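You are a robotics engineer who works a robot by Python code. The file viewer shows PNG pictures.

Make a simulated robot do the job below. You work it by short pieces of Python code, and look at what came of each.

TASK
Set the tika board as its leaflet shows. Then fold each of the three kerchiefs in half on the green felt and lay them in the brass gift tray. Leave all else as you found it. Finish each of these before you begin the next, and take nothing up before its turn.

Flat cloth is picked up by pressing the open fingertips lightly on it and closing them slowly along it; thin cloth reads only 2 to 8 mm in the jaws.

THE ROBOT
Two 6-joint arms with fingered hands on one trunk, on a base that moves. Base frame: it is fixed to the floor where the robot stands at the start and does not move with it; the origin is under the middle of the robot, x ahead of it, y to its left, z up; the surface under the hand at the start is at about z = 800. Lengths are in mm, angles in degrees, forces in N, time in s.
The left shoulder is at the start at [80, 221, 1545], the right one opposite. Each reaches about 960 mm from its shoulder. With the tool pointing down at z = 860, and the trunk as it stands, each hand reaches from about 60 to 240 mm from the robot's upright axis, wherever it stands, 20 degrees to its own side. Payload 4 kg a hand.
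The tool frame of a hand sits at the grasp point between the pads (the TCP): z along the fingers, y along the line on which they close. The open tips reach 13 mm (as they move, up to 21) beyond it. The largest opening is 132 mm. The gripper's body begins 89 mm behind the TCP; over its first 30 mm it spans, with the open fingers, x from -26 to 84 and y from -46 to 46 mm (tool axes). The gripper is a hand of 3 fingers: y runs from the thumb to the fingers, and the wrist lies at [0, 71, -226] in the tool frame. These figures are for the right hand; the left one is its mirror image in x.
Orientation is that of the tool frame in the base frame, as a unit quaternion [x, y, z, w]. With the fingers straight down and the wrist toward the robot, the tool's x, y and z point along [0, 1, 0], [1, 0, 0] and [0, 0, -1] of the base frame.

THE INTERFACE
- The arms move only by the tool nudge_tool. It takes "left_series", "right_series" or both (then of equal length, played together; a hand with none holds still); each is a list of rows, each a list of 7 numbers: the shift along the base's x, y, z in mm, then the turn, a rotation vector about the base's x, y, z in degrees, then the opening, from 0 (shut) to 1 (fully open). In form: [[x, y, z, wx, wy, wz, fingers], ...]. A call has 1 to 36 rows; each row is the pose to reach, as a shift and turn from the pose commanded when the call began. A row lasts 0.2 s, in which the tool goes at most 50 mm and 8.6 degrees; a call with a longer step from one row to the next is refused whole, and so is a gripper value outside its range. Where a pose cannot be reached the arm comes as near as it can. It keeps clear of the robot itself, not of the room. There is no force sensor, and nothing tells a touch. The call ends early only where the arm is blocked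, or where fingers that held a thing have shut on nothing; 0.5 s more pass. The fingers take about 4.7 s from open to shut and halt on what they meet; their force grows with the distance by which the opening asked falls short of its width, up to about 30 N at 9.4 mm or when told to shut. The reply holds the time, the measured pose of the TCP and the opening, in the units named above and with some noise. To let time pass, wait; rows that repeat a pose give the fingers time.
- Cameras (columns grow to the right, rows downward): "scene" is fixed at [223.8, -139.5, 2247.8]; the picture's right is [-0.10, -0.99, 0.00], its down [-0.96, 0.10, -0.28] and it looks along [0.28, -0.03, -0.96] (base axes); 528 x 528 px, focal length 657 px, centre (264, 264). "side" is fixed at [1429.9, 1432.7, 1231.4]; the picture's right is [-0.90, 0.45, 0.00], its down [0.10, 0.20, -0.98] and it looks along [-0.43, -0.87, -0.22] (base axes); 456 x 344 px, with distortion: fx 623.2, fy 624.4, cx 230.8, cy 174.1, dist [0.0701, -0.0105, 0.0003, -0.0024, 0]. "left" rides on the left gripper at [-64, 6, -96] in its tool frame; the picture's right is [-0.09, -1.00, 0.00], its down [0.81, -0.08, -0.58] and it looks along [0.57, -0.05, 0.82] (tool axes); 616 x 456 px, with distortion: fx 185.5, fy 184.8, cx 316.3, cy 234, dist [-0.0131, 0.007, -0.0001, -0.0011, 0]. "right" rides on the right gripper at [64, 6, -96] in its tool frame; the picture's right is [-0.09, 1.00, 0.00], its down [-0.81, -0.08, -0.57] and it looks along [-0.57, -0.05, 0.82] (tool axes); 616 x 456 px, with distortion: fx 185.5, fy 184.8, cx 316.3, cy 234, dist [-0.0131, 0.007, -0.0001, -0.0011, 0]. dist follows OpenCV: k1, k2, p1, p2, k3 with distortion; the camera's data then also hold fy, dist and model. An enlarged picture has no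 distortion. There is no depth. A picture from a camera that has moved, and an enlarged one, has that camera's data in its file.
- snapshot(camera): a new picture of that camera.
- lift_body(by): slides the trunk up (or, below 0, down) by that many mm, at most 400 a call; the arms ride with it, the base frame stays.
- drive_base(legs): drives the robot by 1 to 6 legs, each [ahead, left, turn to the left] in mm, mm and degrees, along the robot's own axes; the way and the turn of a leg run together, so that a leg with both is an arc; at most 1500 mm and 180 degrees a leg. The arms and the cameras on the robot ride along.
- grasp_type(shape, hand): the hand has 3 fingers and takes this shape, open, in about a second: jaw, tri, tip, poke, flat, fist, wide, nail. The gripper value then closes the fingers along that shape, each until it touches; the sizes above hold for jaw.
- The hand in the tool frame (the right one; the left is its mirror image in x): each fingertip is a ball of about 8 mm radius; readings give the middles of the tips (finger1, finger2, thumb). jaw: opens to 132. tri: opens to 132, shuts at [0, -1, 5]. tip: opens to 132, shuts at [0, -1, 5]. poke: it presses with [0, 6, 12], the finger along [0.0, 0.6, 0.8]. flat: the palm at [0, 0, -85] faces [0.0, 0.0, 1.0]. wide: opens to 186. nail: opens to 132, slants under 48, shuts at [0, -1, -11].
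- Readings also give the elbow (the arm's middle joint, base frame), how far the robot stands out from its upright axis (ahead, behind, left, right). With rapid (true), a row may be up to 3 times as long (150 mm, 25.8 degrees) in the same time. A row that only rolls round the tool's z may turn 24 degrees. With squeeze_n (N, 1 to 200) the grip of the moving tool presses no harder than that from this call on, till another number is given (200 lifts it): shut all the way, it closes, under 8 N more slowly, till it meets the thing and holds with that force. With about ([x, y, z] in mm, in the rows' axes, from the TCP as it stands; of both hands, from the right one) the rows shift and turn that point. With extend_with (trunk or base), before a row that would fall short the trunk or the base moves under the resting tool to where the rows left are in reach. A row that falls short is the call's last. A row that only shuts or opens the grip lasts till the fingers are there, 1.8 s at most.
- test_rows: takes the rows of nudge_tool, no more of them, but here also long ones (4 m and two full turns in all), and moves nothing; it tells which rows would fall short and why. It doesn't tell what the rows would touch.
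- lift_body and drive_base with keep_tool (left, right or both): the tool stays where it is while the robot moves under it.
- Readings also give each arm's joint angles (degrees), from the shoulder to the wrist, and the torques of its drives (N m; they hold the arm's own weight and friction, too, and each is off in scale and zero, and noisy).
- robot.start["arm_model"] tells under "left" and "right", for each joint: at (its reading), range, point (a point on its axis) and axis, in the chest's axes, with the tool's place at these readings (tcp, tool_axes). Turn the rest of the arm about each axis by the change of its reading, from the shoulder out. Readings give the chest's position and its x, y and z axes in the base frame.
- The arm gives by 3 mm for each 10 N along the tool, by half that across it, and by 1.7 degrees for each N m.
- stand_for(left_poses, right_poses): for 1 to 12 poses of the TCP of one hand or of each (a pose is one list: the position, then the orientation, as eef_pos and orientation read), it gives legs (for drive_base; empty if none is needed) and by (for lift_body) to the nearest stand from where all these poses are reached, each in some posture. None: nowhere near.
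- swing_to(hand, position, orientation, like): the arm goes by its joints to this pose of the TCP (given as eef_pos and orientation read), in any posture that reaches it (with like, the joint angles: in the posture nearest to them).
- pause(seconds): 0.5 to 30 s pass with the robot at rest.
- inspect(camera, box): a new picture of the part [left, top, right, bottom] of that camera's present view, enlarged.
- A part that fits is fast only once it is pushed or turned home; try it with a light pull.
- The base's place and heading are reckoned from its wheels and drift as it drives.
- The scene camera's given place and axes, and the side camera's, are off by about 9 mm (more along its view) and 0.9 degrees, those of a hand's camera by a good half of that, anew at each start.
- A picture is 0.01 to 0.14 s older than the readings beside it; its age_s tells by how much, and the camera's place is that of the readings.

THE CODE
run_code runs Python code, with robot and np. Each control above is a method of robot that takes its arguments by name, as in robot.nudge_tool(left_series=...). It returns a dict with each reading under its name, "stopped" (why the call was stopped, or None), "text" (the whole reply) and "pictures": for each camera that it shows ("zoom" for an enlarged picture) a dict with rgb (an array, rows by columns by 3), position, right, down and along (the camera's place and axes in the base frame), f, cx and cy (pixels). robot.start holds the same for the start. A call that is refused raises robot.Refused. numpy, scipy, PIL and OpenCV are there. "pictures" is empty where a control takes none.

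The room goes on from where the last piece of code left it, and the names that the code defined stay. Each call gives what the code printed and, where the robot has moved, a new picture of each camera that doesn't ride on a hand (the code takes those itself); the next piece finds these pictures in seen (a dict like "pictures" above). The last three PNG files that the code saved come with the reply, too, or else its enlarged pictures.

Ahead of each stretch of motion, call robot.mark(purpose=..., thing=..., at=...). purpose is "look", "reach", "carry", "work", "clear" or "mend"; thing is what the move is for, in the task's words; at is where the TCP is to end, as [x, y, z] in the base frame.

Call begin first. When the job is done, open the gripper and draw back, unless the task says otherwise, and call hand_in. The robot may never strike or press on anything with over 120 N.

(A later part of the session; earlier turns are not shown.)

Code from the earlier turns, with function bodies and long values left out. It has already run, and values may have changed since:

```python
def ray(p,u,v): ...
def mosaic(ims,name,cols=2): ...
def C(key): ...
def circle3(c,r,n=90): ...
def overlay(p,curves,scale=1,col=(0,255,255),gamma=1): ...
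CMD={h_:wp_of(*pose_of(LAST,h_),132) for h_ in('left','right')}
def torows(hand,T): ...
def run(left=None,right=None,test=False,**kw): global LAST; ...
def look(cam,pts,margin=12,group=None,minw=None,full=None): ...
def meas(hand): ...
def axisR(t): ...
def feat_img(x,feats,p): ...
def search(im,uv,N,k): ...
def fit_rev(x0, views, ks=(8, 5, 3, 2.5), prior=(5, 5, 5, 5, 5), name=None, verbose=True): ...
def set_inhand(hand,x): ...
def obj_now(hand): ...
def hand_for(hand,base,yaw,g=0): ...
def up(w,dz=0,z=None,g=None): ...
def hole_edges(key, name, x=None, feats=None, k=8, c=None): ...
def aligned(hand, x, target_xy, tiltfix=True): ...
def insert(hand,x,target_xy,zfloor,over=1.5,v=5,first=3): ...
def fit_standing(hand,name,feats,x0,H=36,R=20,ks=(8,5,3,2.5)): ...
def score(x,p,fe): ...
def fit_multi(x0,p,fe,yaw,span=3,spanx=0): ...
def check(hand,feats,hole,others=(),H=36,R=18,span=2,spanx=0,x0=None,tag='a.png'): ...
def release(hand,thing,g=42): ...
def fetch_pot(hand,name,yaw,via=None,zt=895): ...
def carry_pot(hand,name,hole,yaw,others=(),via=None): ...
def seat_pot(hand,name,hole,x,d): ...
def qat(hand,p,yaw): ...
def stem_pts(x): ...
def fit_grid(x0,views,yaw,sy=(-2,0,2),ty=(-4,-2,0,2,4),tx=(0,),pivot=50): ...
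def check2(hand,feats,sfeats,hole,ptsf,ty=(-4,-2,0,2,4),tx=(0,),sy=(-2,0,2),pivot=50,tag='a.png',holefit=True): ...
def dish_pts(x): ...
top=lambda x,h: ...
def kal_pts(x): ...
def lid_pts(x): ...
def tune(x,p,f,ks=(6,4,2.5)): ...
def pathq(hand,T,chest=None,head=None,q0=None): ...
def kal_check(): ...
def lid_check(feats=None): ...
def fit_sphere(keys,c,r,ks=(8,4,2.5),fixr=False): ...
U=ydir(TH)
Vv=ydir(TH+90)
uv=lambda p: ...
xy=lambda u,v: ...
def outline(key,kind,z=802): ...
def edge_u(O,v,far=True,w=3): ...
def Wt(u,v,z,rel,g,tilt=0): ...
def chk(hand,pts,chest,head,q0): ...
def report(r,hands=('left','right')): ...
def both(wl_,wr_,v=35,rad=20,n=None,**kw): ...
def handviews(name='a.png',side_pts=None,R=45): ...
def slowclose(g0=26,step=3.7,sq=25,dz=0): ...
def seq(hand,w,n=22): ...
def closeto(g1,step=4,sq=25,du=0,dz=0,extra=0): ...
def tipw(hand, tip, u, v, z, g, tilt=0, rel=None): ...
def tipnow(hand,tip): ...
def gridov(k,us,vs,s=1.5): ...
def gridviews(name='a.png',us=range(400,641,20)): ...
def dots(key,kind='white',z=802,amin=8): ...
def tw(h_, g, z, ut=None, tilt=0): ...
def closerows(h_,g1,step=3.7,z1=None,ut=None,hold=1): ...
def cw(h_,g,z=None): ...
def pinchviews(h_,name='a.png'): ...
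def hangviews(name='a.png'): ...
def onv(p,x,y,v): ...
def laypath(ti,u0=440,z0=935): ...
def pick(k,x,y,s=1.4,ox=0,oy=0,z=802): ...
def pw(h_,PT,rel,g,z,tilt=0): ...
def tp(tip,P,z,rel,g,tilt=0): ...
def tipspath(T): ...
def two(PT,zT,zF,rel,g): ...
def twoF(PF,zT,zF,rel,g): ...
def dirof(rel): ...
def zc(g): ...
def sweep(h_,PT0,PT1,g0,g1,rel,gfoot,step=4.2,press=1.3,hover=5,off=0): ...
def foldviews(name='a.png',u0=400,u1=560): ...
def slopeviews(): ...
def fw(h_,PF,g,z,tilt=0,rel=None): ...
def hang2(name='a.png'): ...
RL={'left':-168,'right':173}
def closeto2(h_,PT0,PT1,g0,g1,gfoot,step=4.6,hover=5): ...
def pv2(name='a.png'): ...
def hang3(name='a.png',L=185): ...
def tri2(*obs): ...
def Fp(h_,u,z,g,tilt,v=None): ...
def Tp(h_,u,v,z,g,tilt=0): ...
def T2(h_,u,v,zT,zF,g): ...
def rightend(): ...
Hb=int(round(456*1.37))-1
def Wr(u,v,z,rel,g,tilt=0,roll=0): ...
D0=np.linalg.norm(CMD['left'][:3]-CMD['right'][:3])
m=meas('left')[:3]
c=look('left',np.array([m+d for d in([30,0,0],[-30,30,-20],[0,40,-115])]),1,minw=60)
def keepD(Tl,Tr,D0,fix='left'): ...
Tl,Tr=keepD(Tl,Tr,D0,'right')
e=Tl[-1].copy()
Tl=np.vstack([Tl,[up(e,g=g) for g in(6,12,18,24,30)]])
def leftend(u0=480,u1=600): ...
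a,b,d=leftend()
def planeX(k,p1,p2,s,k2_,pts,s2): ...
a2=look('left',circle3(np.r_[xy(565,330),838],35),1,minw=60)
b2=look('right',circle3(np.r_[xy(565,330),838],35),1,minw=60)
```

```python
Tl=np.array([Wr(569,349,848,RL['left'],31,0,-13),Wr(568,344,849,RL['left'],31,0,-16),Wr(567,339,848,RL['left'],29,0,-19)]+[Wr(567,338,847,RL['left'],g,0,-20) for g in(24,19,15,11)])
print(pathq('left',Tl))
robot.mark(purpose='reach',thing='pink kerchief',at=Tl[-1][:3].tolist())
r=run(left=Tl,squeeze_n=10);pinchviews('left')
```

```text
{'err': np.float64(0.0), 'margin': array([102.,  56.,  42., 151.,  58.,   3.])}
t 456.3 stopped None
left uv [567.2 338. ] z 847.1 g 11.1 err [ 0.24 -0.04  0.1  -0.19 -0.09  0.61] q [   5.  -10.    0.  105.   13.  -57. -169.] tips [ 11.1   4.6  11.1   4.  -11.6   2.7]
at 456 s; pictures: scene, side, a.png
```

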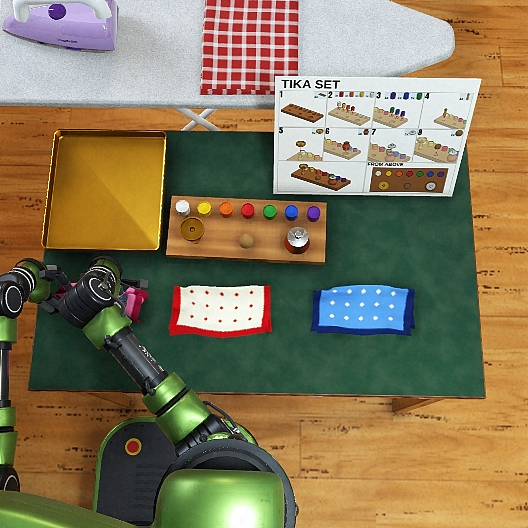

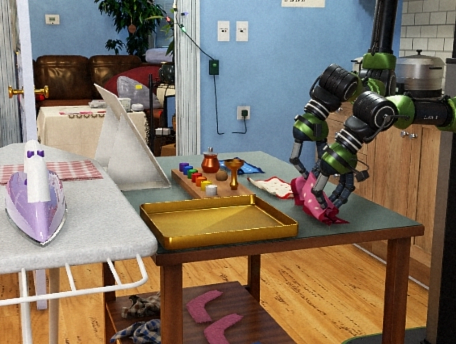

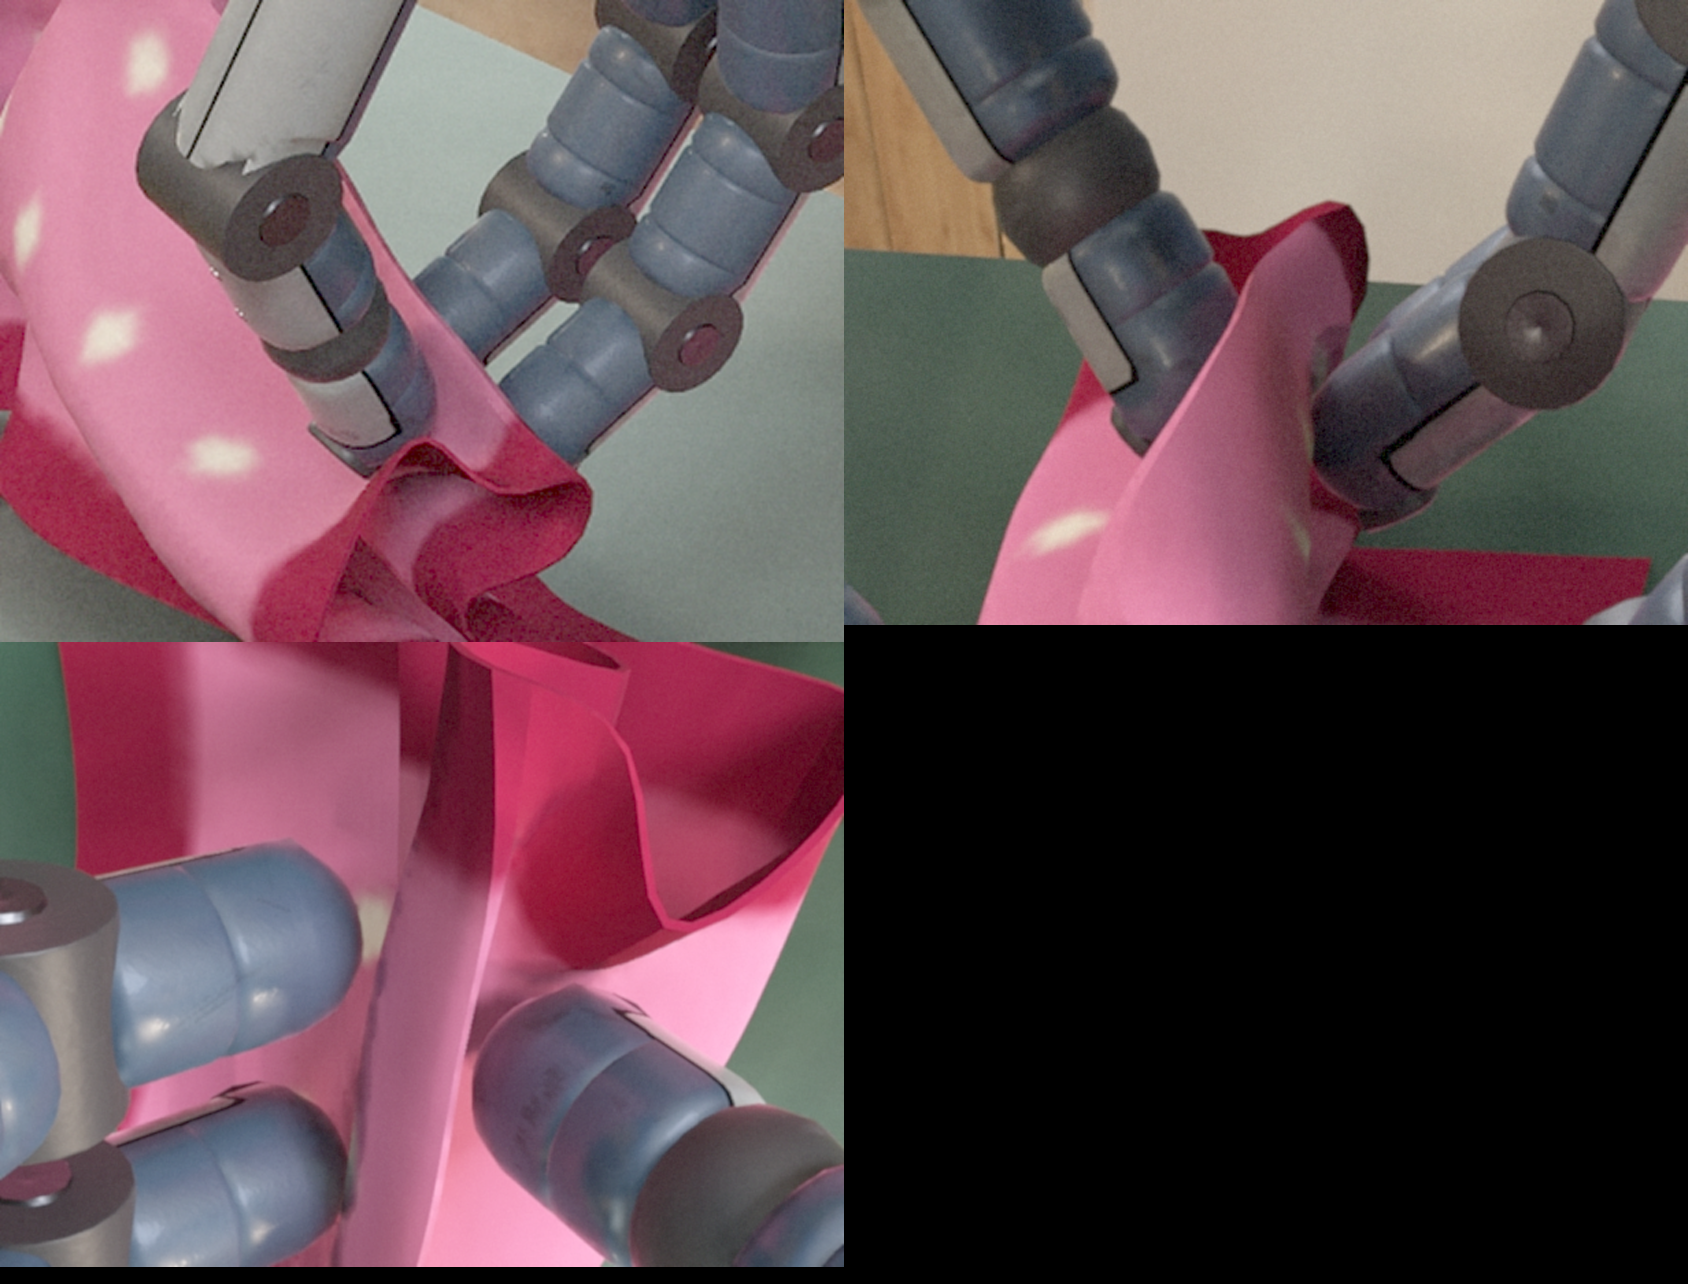

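```python
e=CMD['left'].copy();r=run(left=np.array([up(e,g=g) for g in(6,2,0,0)]),squeeze_n=10)
D0=np.linalg.norm(CMD['left'][:3]-CMD['right'][:3])+1
Tl,Tr=both([Wr(545,342,905,-167,0,0,-13),Wr(490,343,950,-166,0,0,-7)],[Wr(543,217,915,179,0,0,4),Wr(490,216,950,179,0,0,6)],v=15,rad=25)
Tl,Tr=keepD(Tl,Tr,D0,'right')
print(D0,pathq('left',Tl),pathq('right',Tr))
t=robot.test_rows(left_series=torows('left',Tl),right_series=torows('right',Tr));print(t['text'][:300])
if 'every row is in reach' in t['text']:
    robot.mark(purpose='work',thing='pink kerchief',at=[*xy(490,280),950])
    r=run(left=Tl,right=Tr,squeeze_n=10);ks=hang3(L=140)
```

```text
t 458.6 stopped None
left uv [567.2 338. ] z 847.1 g 0.0 err [ 0.24 -0.04  0.1  -0.19 -0.09  0.61] q [   5.  -10.    0.  105.   13.  -57. -169.] tips [ 6.5  6.7  6.   6.1 -9.3  5.6]
126.3275707895114 {'err': np.float64(0.0), 'margin': array([102.,  46.,  16., 152.,  41.,   3.])} {'err': np.float64(0.0), 'margin': array([ 60.,  64.,  32., 137.,  33.,  37.])}
every row is in reach
left fingertips at the last pose, as now bent (base frame): [[519.0, 293.0, 942.0], [522.0, 269.0, 946.0], [535.0, 283.0, 945.0]]
right fingertips at the last pose, as now bent (base frame): [[503.0, 147.0, 946.0], [506.0, 171.0, 948.0], [517.0, 157.0, 950.0]]
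t 461.5 stopped None
left uv [490.4 341.8] z 949.7 g 0.0 err [ 0.31 -0.52 -0.3  -0.15 -0.35  0.27] q [  -5.  -20.    0.  132.   -7.  -74. -159.] tips [ 6.5  6.7  6.   6.1 -8.1  4.9]
right uv [489.8 216. ] z 950.6 g 4.4 err [-0.15  0.04  0.6  -0.01 -0.06  0.22] q [ -48.   -2.    0.  116.  -25.  -82. -133.] tips [ 7.1  3.4  7.8  4.2 -6.4  0.7]
at 461 s; pictures: scene, side, a.png
```

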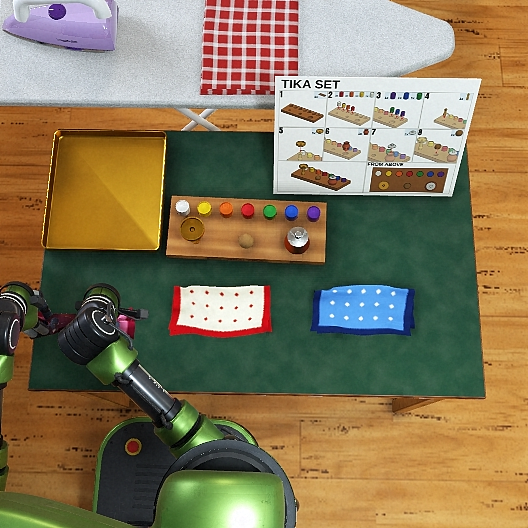

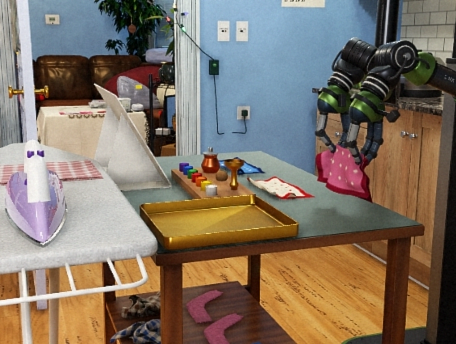

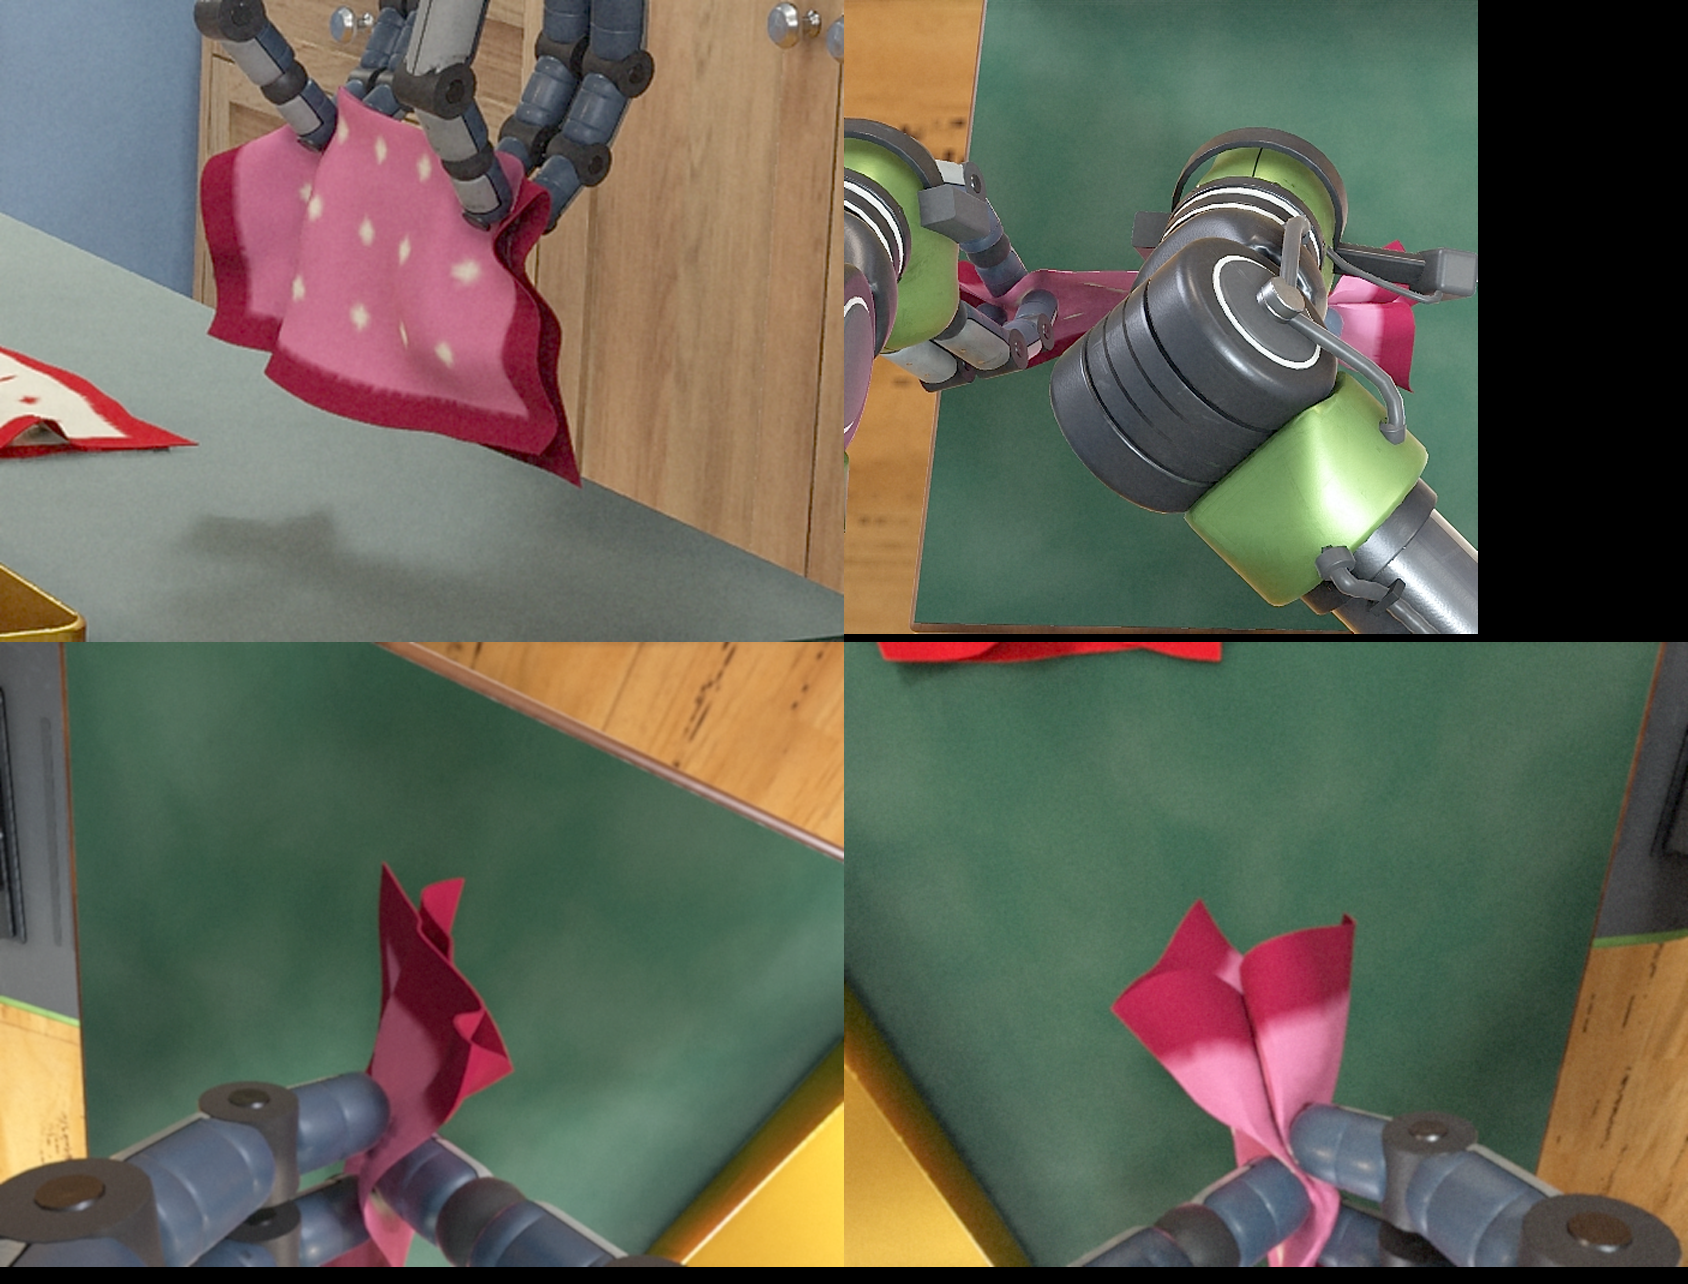

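```python
Tl,Tr=both([Wr(497,343,917,-166,0,0,-7),Wr(545,343,897,-166,0,0,-7),Wr(615,343,821,-167,0,0,-6)],
           [Wr(497,216,917,179,0,0,6),Wr(545,216,897,179,0,0,5),Wr(615,216,821,179,0,0,4)],v=12,rad=25)
Tl,Tr=keepD(Tl,Tr,D0,'right')
print(len(Tl),pathq('left',Tl),pathq('right',Tr))
robot.mark(purpose='carry',thing='pink kerchief',at=[*xy(615,280),821])
r=run(left=Tl,right=Tr,squeeze_n=10)
a,b,d=leftend(490,640)
```

```text
19 {'err': np.float64(0.0), 'margin': array([102.,  46.,  16., 156.,  42.,  14.])} {'err': np.float64(0.0), 'margin': array([ 60.,  64.,  32., 139.,  34.,  37.])}
t 465.9 stopped None
left uv [615.1 341.6] z 822.2 g 0.0 err [ 0.06 -0.74  1.2   0.19 -0.5   0.15] q [  -3.   -3.    0.   95.   -7.  -54. -158.] tips [ 7.1  6.9  4.9  5.8 -8.1  4.9]
right uv [614.4 216. ] z 821.7 g 4.4 err [-0.6   0.03  0.7   0.07  0.17  0.43] q [ -37.   11.    0.   78.  -24.  -57. -134.] tips [ 7.1  3.4  7.8  4.2 -6.4  0.7]
at 466 s; pictures: scene, side, a.png
```

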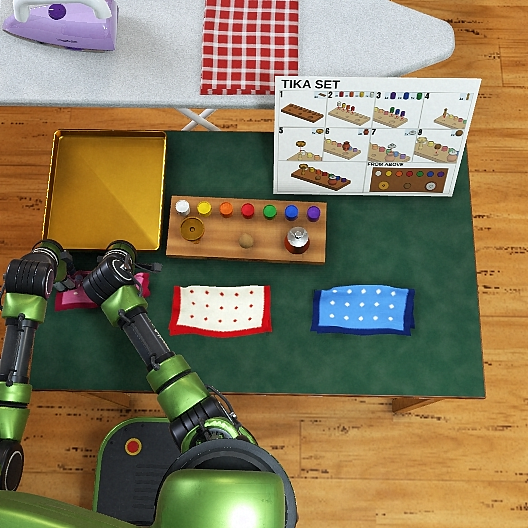

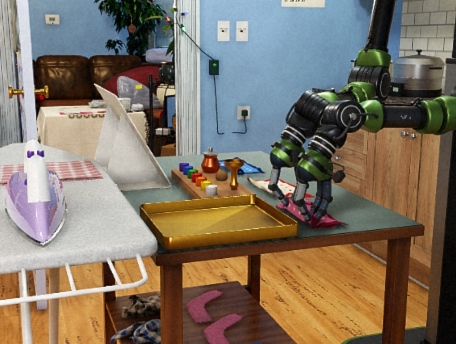

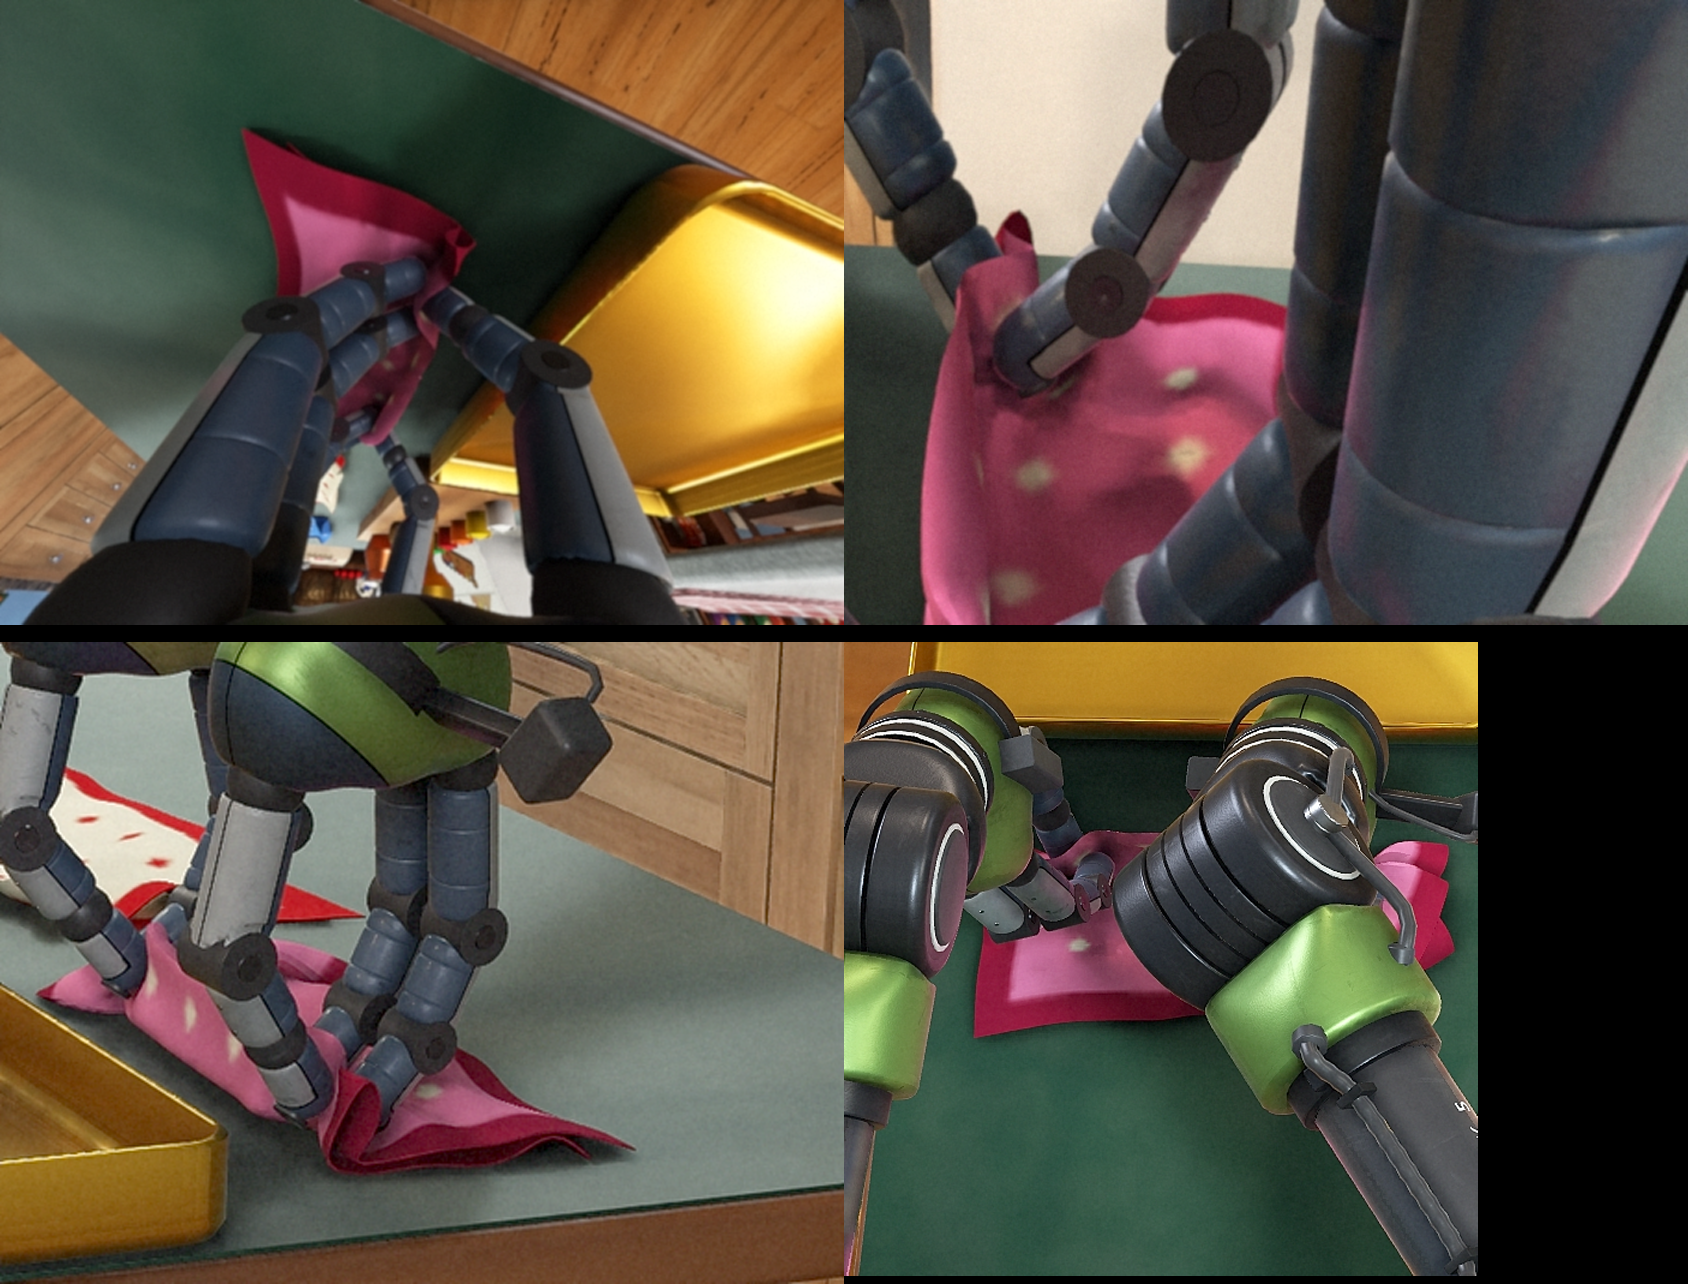

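```python
T={}
for h_ in CMD:
    w=CMD[h_].copy();rows=[]
    for g,du,dz in[(6,3,0),(12,7,0),(18,12,0),(24,17,1),(26,20,6),(26,20,16),(26,17,30),(26,12,42),(26,10,46)]:
        c=w.copy();c[6]=g;c[:2]+=U*du;c[2]+=dz;rows.append(c)
    T[h_]=np.array(rows)
robot.mark(purpose='clear',thing='pink kerchief',at=[*xy(625,280),867])
r=run(left=T['left'],right=T['right'],squeeze_n=10)
VB={'left':365,'right':196}
kl,kr,k,k2=gridviews('a.png',range(500,661,20))
```

```text
t 468.1 stopped None
left uv [624.7 342.2] z 866.8 g 26.0 err [-0.27 -0.07 -0.2   0.19 -0.5   0.15] q [  -3.   -2.    0.  101.   -7.  -61. -160.] tips [ 21.1   4.8  20.9   5.1 -22.2   3.9]
right uv [624.4 215.5] z 867.3 g 25.8 err [-0.63 -0.41  0.3   0.07  0.17  0.43] q [ -36.   12.    0.   85.  -22.  -63. -138.] tips [ 20.2   5.4  21.6   6.2 -23.1   4.6]
at 468 s; pictures: scene, side, a.png
```

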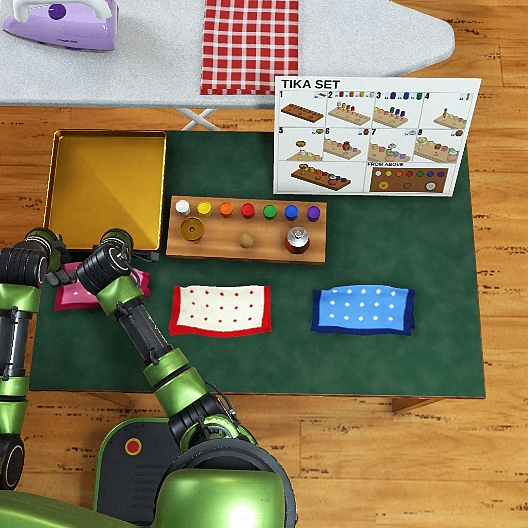

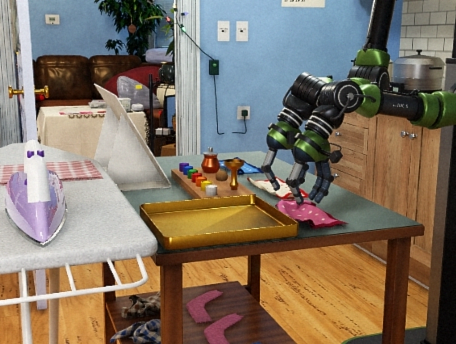

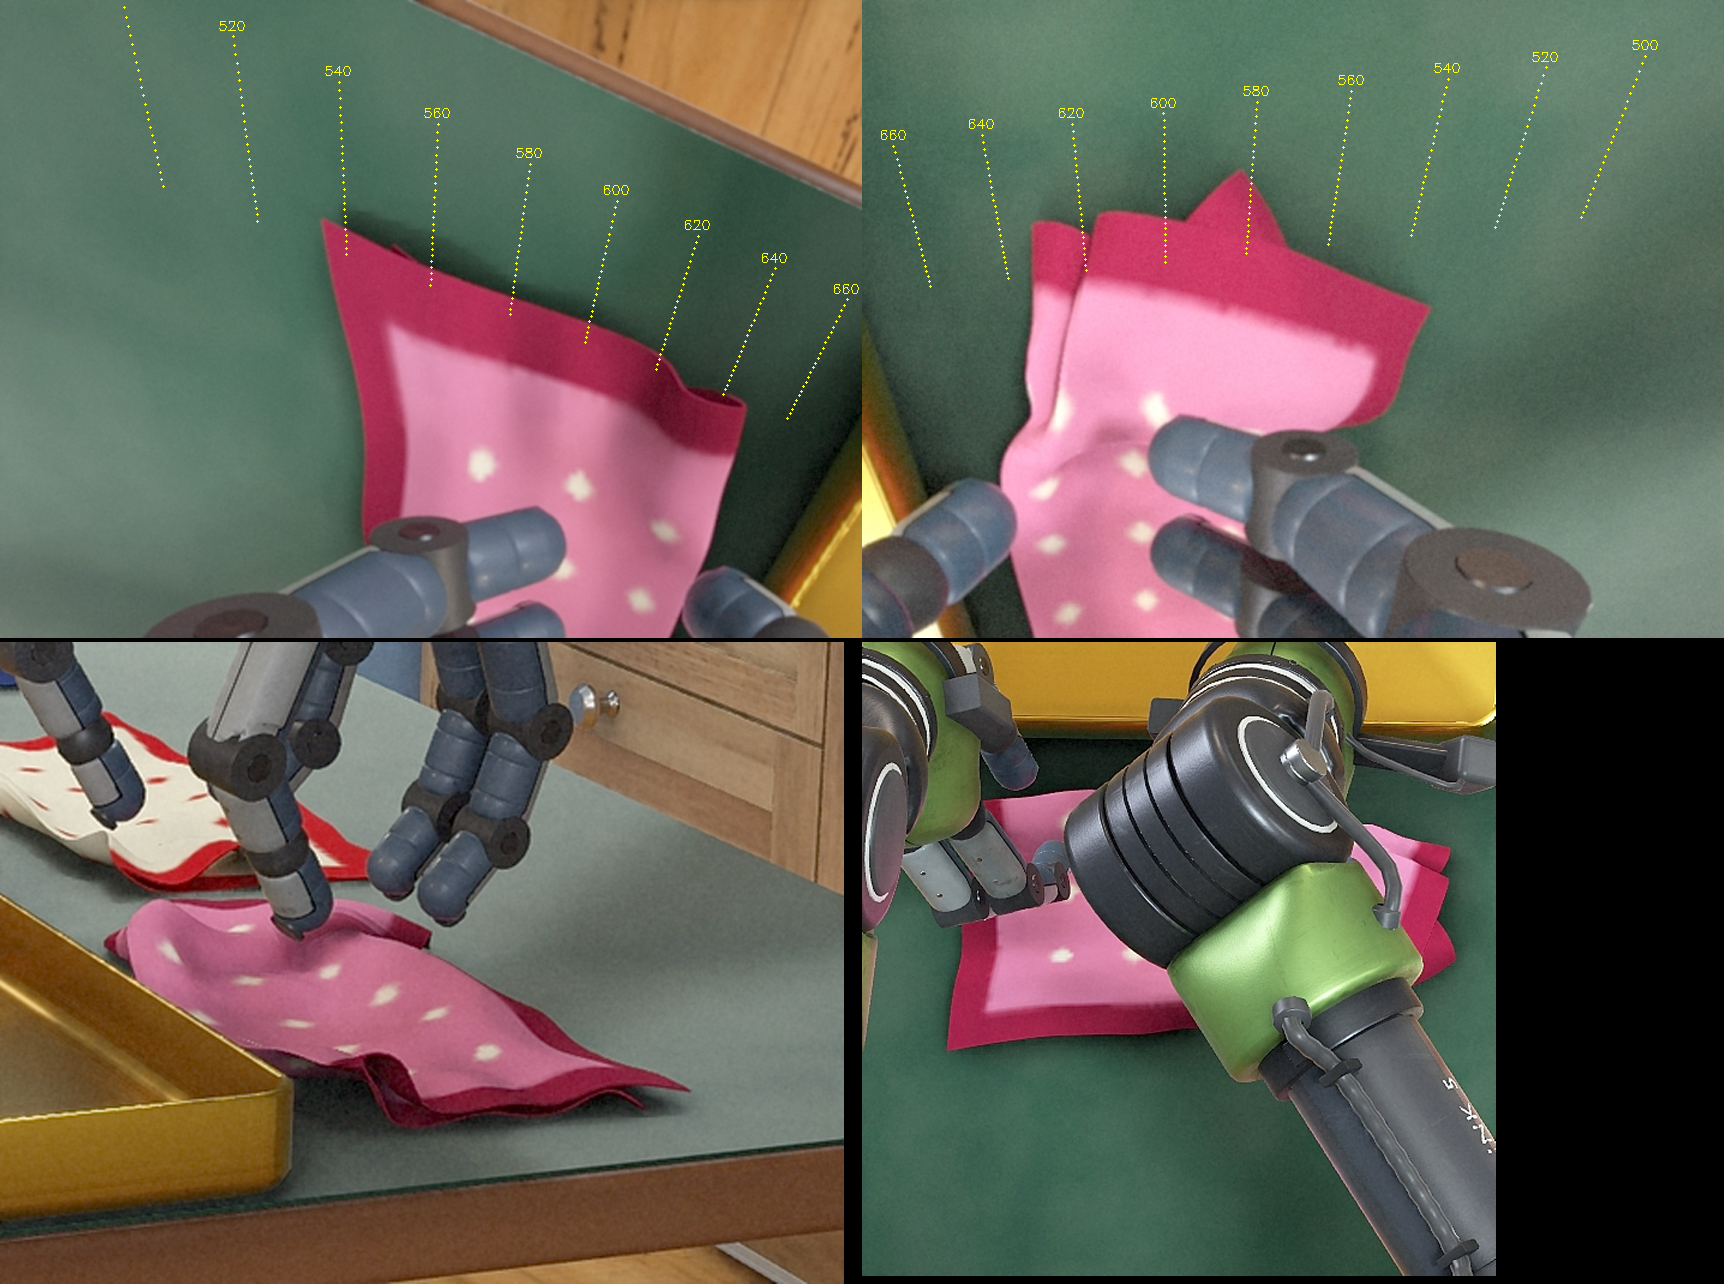

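```python
a=look('right',np.array([[*xy(u,v),z] for u in(545,650) for v in(160,240) for z in(800,825)]),1,minw=60)
b=look('left',np.array([[*xy(u,v),z] for u in(560,655) for v in(160,240) for z in(800,830)]),1,minw=60)
c=look('left',np.array([[*xy(u,v),z] for u in(590,660) for v in(320,385) for z in(800,825)]),1,minw=60)
d=look('side',np.array([[*xy(u,v),z] for u in(590,660) for v in(160,385) for z in(800,830)]),1,minw=50)
mosaic([overlay(C(a),[],1.37,gamma=1.2),overlay(C(b),[],1.37,gamma=.9)[::-1],overlay(C(c),[],1.37,gamma=1.2),overlay(C(d),[],1.85,gamma=.8)],'a.png')
```

```text
at 468 s; pictures: a.png
```

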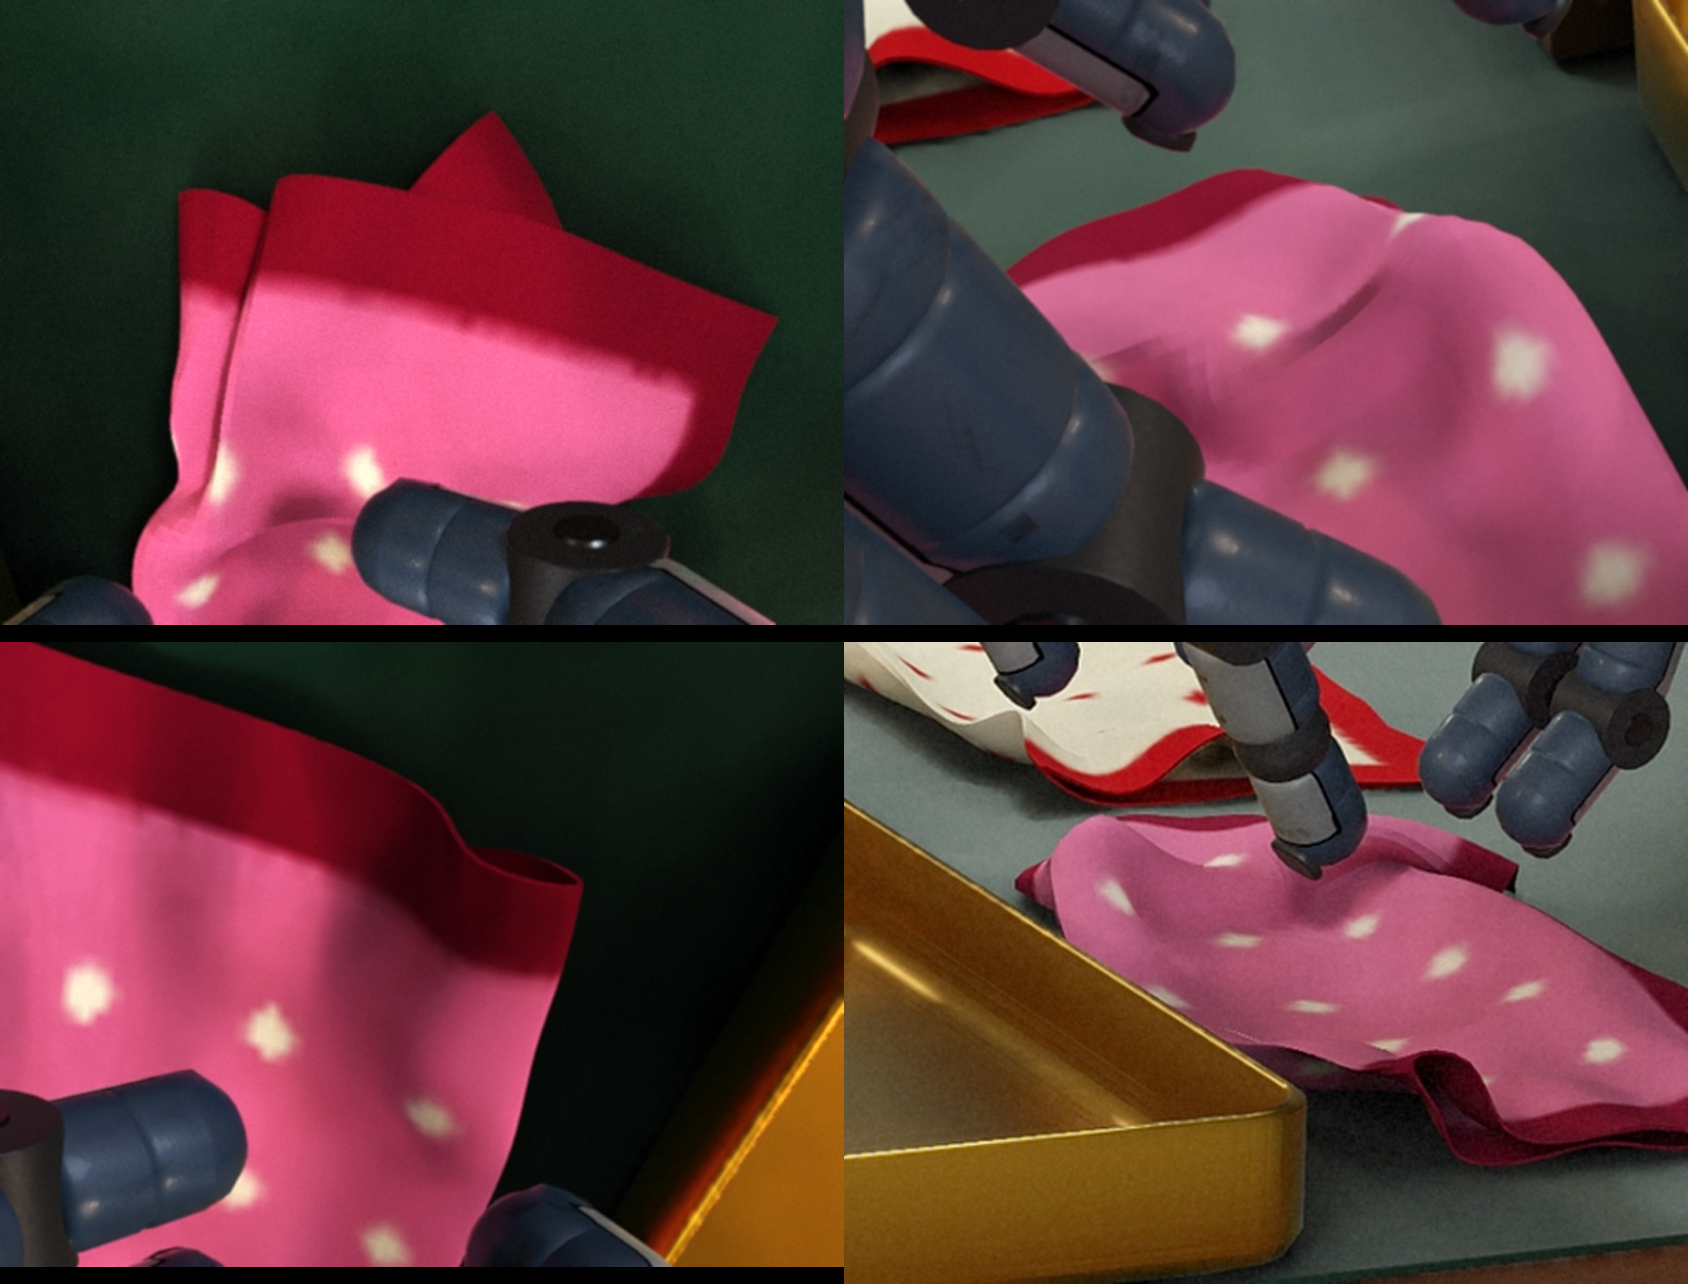

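```python
print('left tip',tri2((c,582,882-642,1.37),(d,1412-844,1058-642,1.85)))
print('bottom lobe tip',tri2((a,180,190,1.37),(d,1015-844,882-642,1.85)))
print('r3c5',tri2((a,222,468,1.37),(b,1408-844,Hb-220,1.37)))
print('r3c4',tri2((a,198,592,1.37),(b,1520-844,Hb-365,1.37),(d,1117-844,895-642,1.85)))
print('r2c5',tri2((a,363,470,1.37),(b,1260-844,Hb-330,1.37),(d,1222-844,860-642,1.85)))
print('r2c4',tri2((a,330,550,1.37),(b,1345-844,Hb-475,1.37),(d,1238-844,940-642,1.85)))
print('r1c1',tri2((c,87,992-642,1.37),(d,1604-844,1050-642,1.85)))
print('r3c1',[pick(c,430,1117-642,s=1.37,z=z) for z in(804,812)],'r3c2',[pick(c,383,1243-642,s=1.37,z=z) for z in(804,812)],'front',[pick(c,517,1130-642,s=1.37,z=z) for z in(806,816)])
print('top lobe tip',[pick(a,280,178,s=1.37,z=z) for z in(810,820)],'corner',pick(a,778,318,s=1.37,z=805))
```

```text
left tip (array([642.2, 379. , 825.9]), [1.1, 1.1])
bottom lobe tip (array([631.9, 173.2, 805. ]), [0.7, 0.7])
r3c5 (array([629.1, 210.8, 826.1]), [0.2, 0.2])
r3c4 (array([638.1, 239.1, 819.6]), [0.7, 0.7, 1.2])
r2c5 (array([605.4, 217.3, 818.5]), [0.4, 0.6, 0.8])
r2c4 (array([611.7, 239.6, 808.1]), [0.4, 0.7, 1.0])
r1c1 (array([580. , 335.9, 809.8]), [0.9, 0.9])
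r3c1 [array([638.7, 330.4]), array([637.1, 334.6])] r3c2 [array([639.4, 301.3]), array([637.8, 307.1])] front [array([653.6, 334. ]), array([650.6, 339.1])]
top lobe tip [array([615.6, 172.5]), array([615.6, 170.7])] corner [532. 203.]
at 468 s; pictures: none, as the robot has not moved
```

```python
e=look('left',np.array([[*xy(u,v),z] for u in(660,710) for v in(330,420) for z in(800,830)]),1,minw=60)
f_=look('side',np.array([[*xy(u,v),z] for u in(670,720) for v in(200,420) for z in(800,830)]),1,minw=60)
g_=look('right',np.array([[*xy(u,v),z] for u in(660,710) for v in(130,230) for z in(800,830)]),1,minw=60)
L=[np.array([[*xy(685,v),828] for v in np.arange(140,410,6)]),np.array([[*xy(685,v),801.5] for v in np.arange(140,410,6)])]
mosaic([overlay(C(e),L,1.37,gamma=.6),overlay(C(g_),L,1.37,gamma=.6),overlay(C(f_),L,1.85,gamma=.8)],'a.png')
```

```text
at 468 s; pictures: a.png
```

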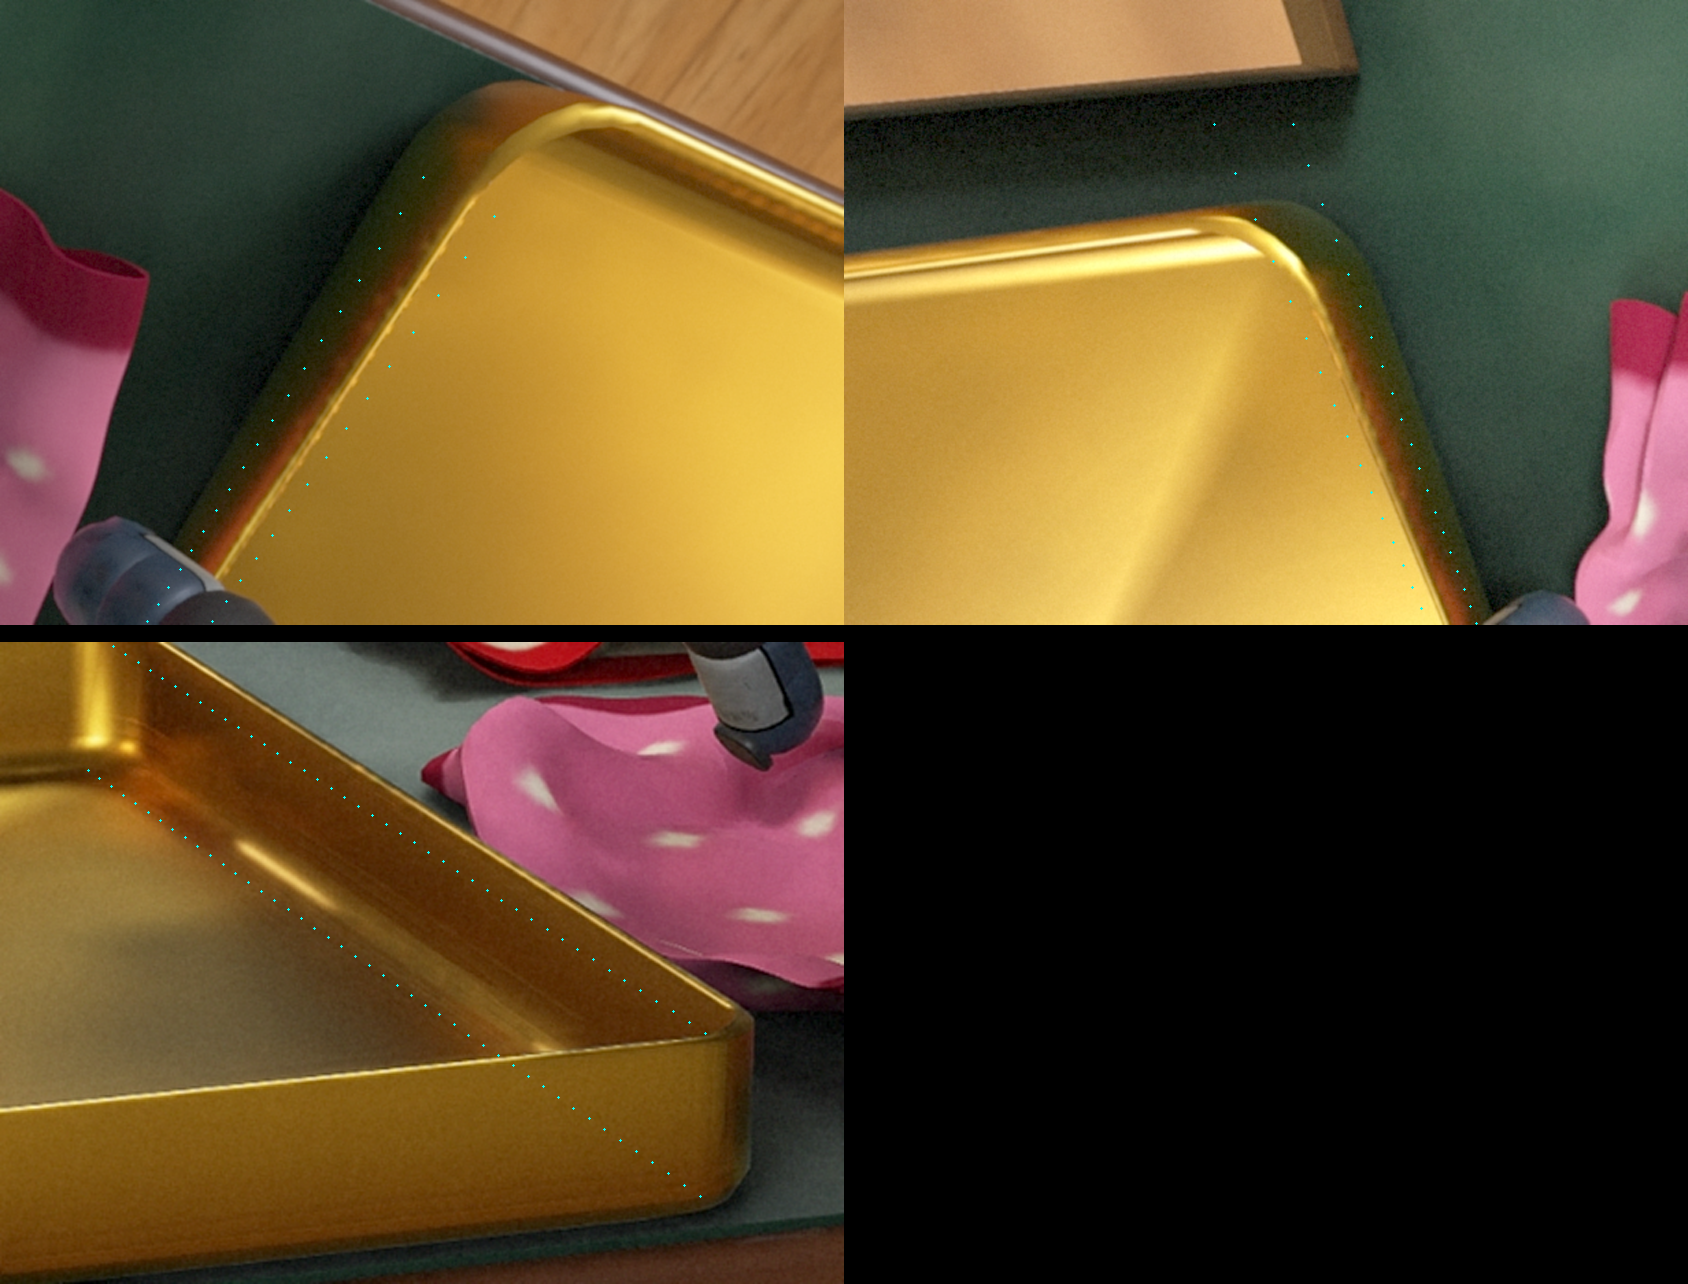

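```python
RL={'left':-168,'right':179}
def F2(h_,u,v,zT,zF,g): return twoF((u,v),zT,zF,RL[h_],g)
Tl,Tr=both([F2('left',618,357,842,835,20),F2('left',619,357,818,812,20)],[F2('right',607,200,838,838,24),F2('right',607,200,812,813,24)],v=9,rad=8)
f=np.arange(1,4)/3
Tl=np.vstack([Tl,[F2('left',619+2*x,357,818-5*x,812-.5*x,20-9*x) for x in f]]);Tr=np.vstack([Tr,[F2('right',607+3*x,200,812-1*x,813-1*x,24-11*x) for x in f]])
print(pathq('left',Tl),pathq('right',Tr))
robot.mark(purpose='mend',thing='pink kerchief',at=[*xy(630,280),816])
r=run(left=Tl,right=Tr,squeeze_n=25);pv2()
```

```text
{'err': np.float64(0.0), 'margin': array([101.,  61.,  47., 145.,  55.,  13.])} {'err': np.float64(0.0), 'margin': array([ 71.,  78.,  63., 140.,  52.,  34.])}
t 471.3 stopped None
left uv [633.5 359.1] z 816.9 g 11.1 err [-0.64 -0.65  0.11 -0.19 -0.24  0.41] q [  -4.   -1.    0.   92.  -14.  -52. -159.] tips [ 7.5  2.7  6.8  1.5 -5.5  0.3]
right uv [624.9 199.7] z 817.2 g 12.1 err [ 0.08 -0.08  1.13  0.07 -0.09 -0.05] q [ -35.   14.    0.   74.  -24.  -60. -138.] tips [ 8.7  3.   8.4  3.  -7.5  0.7]
at 472 s; pictures: scene, side, a.png
```

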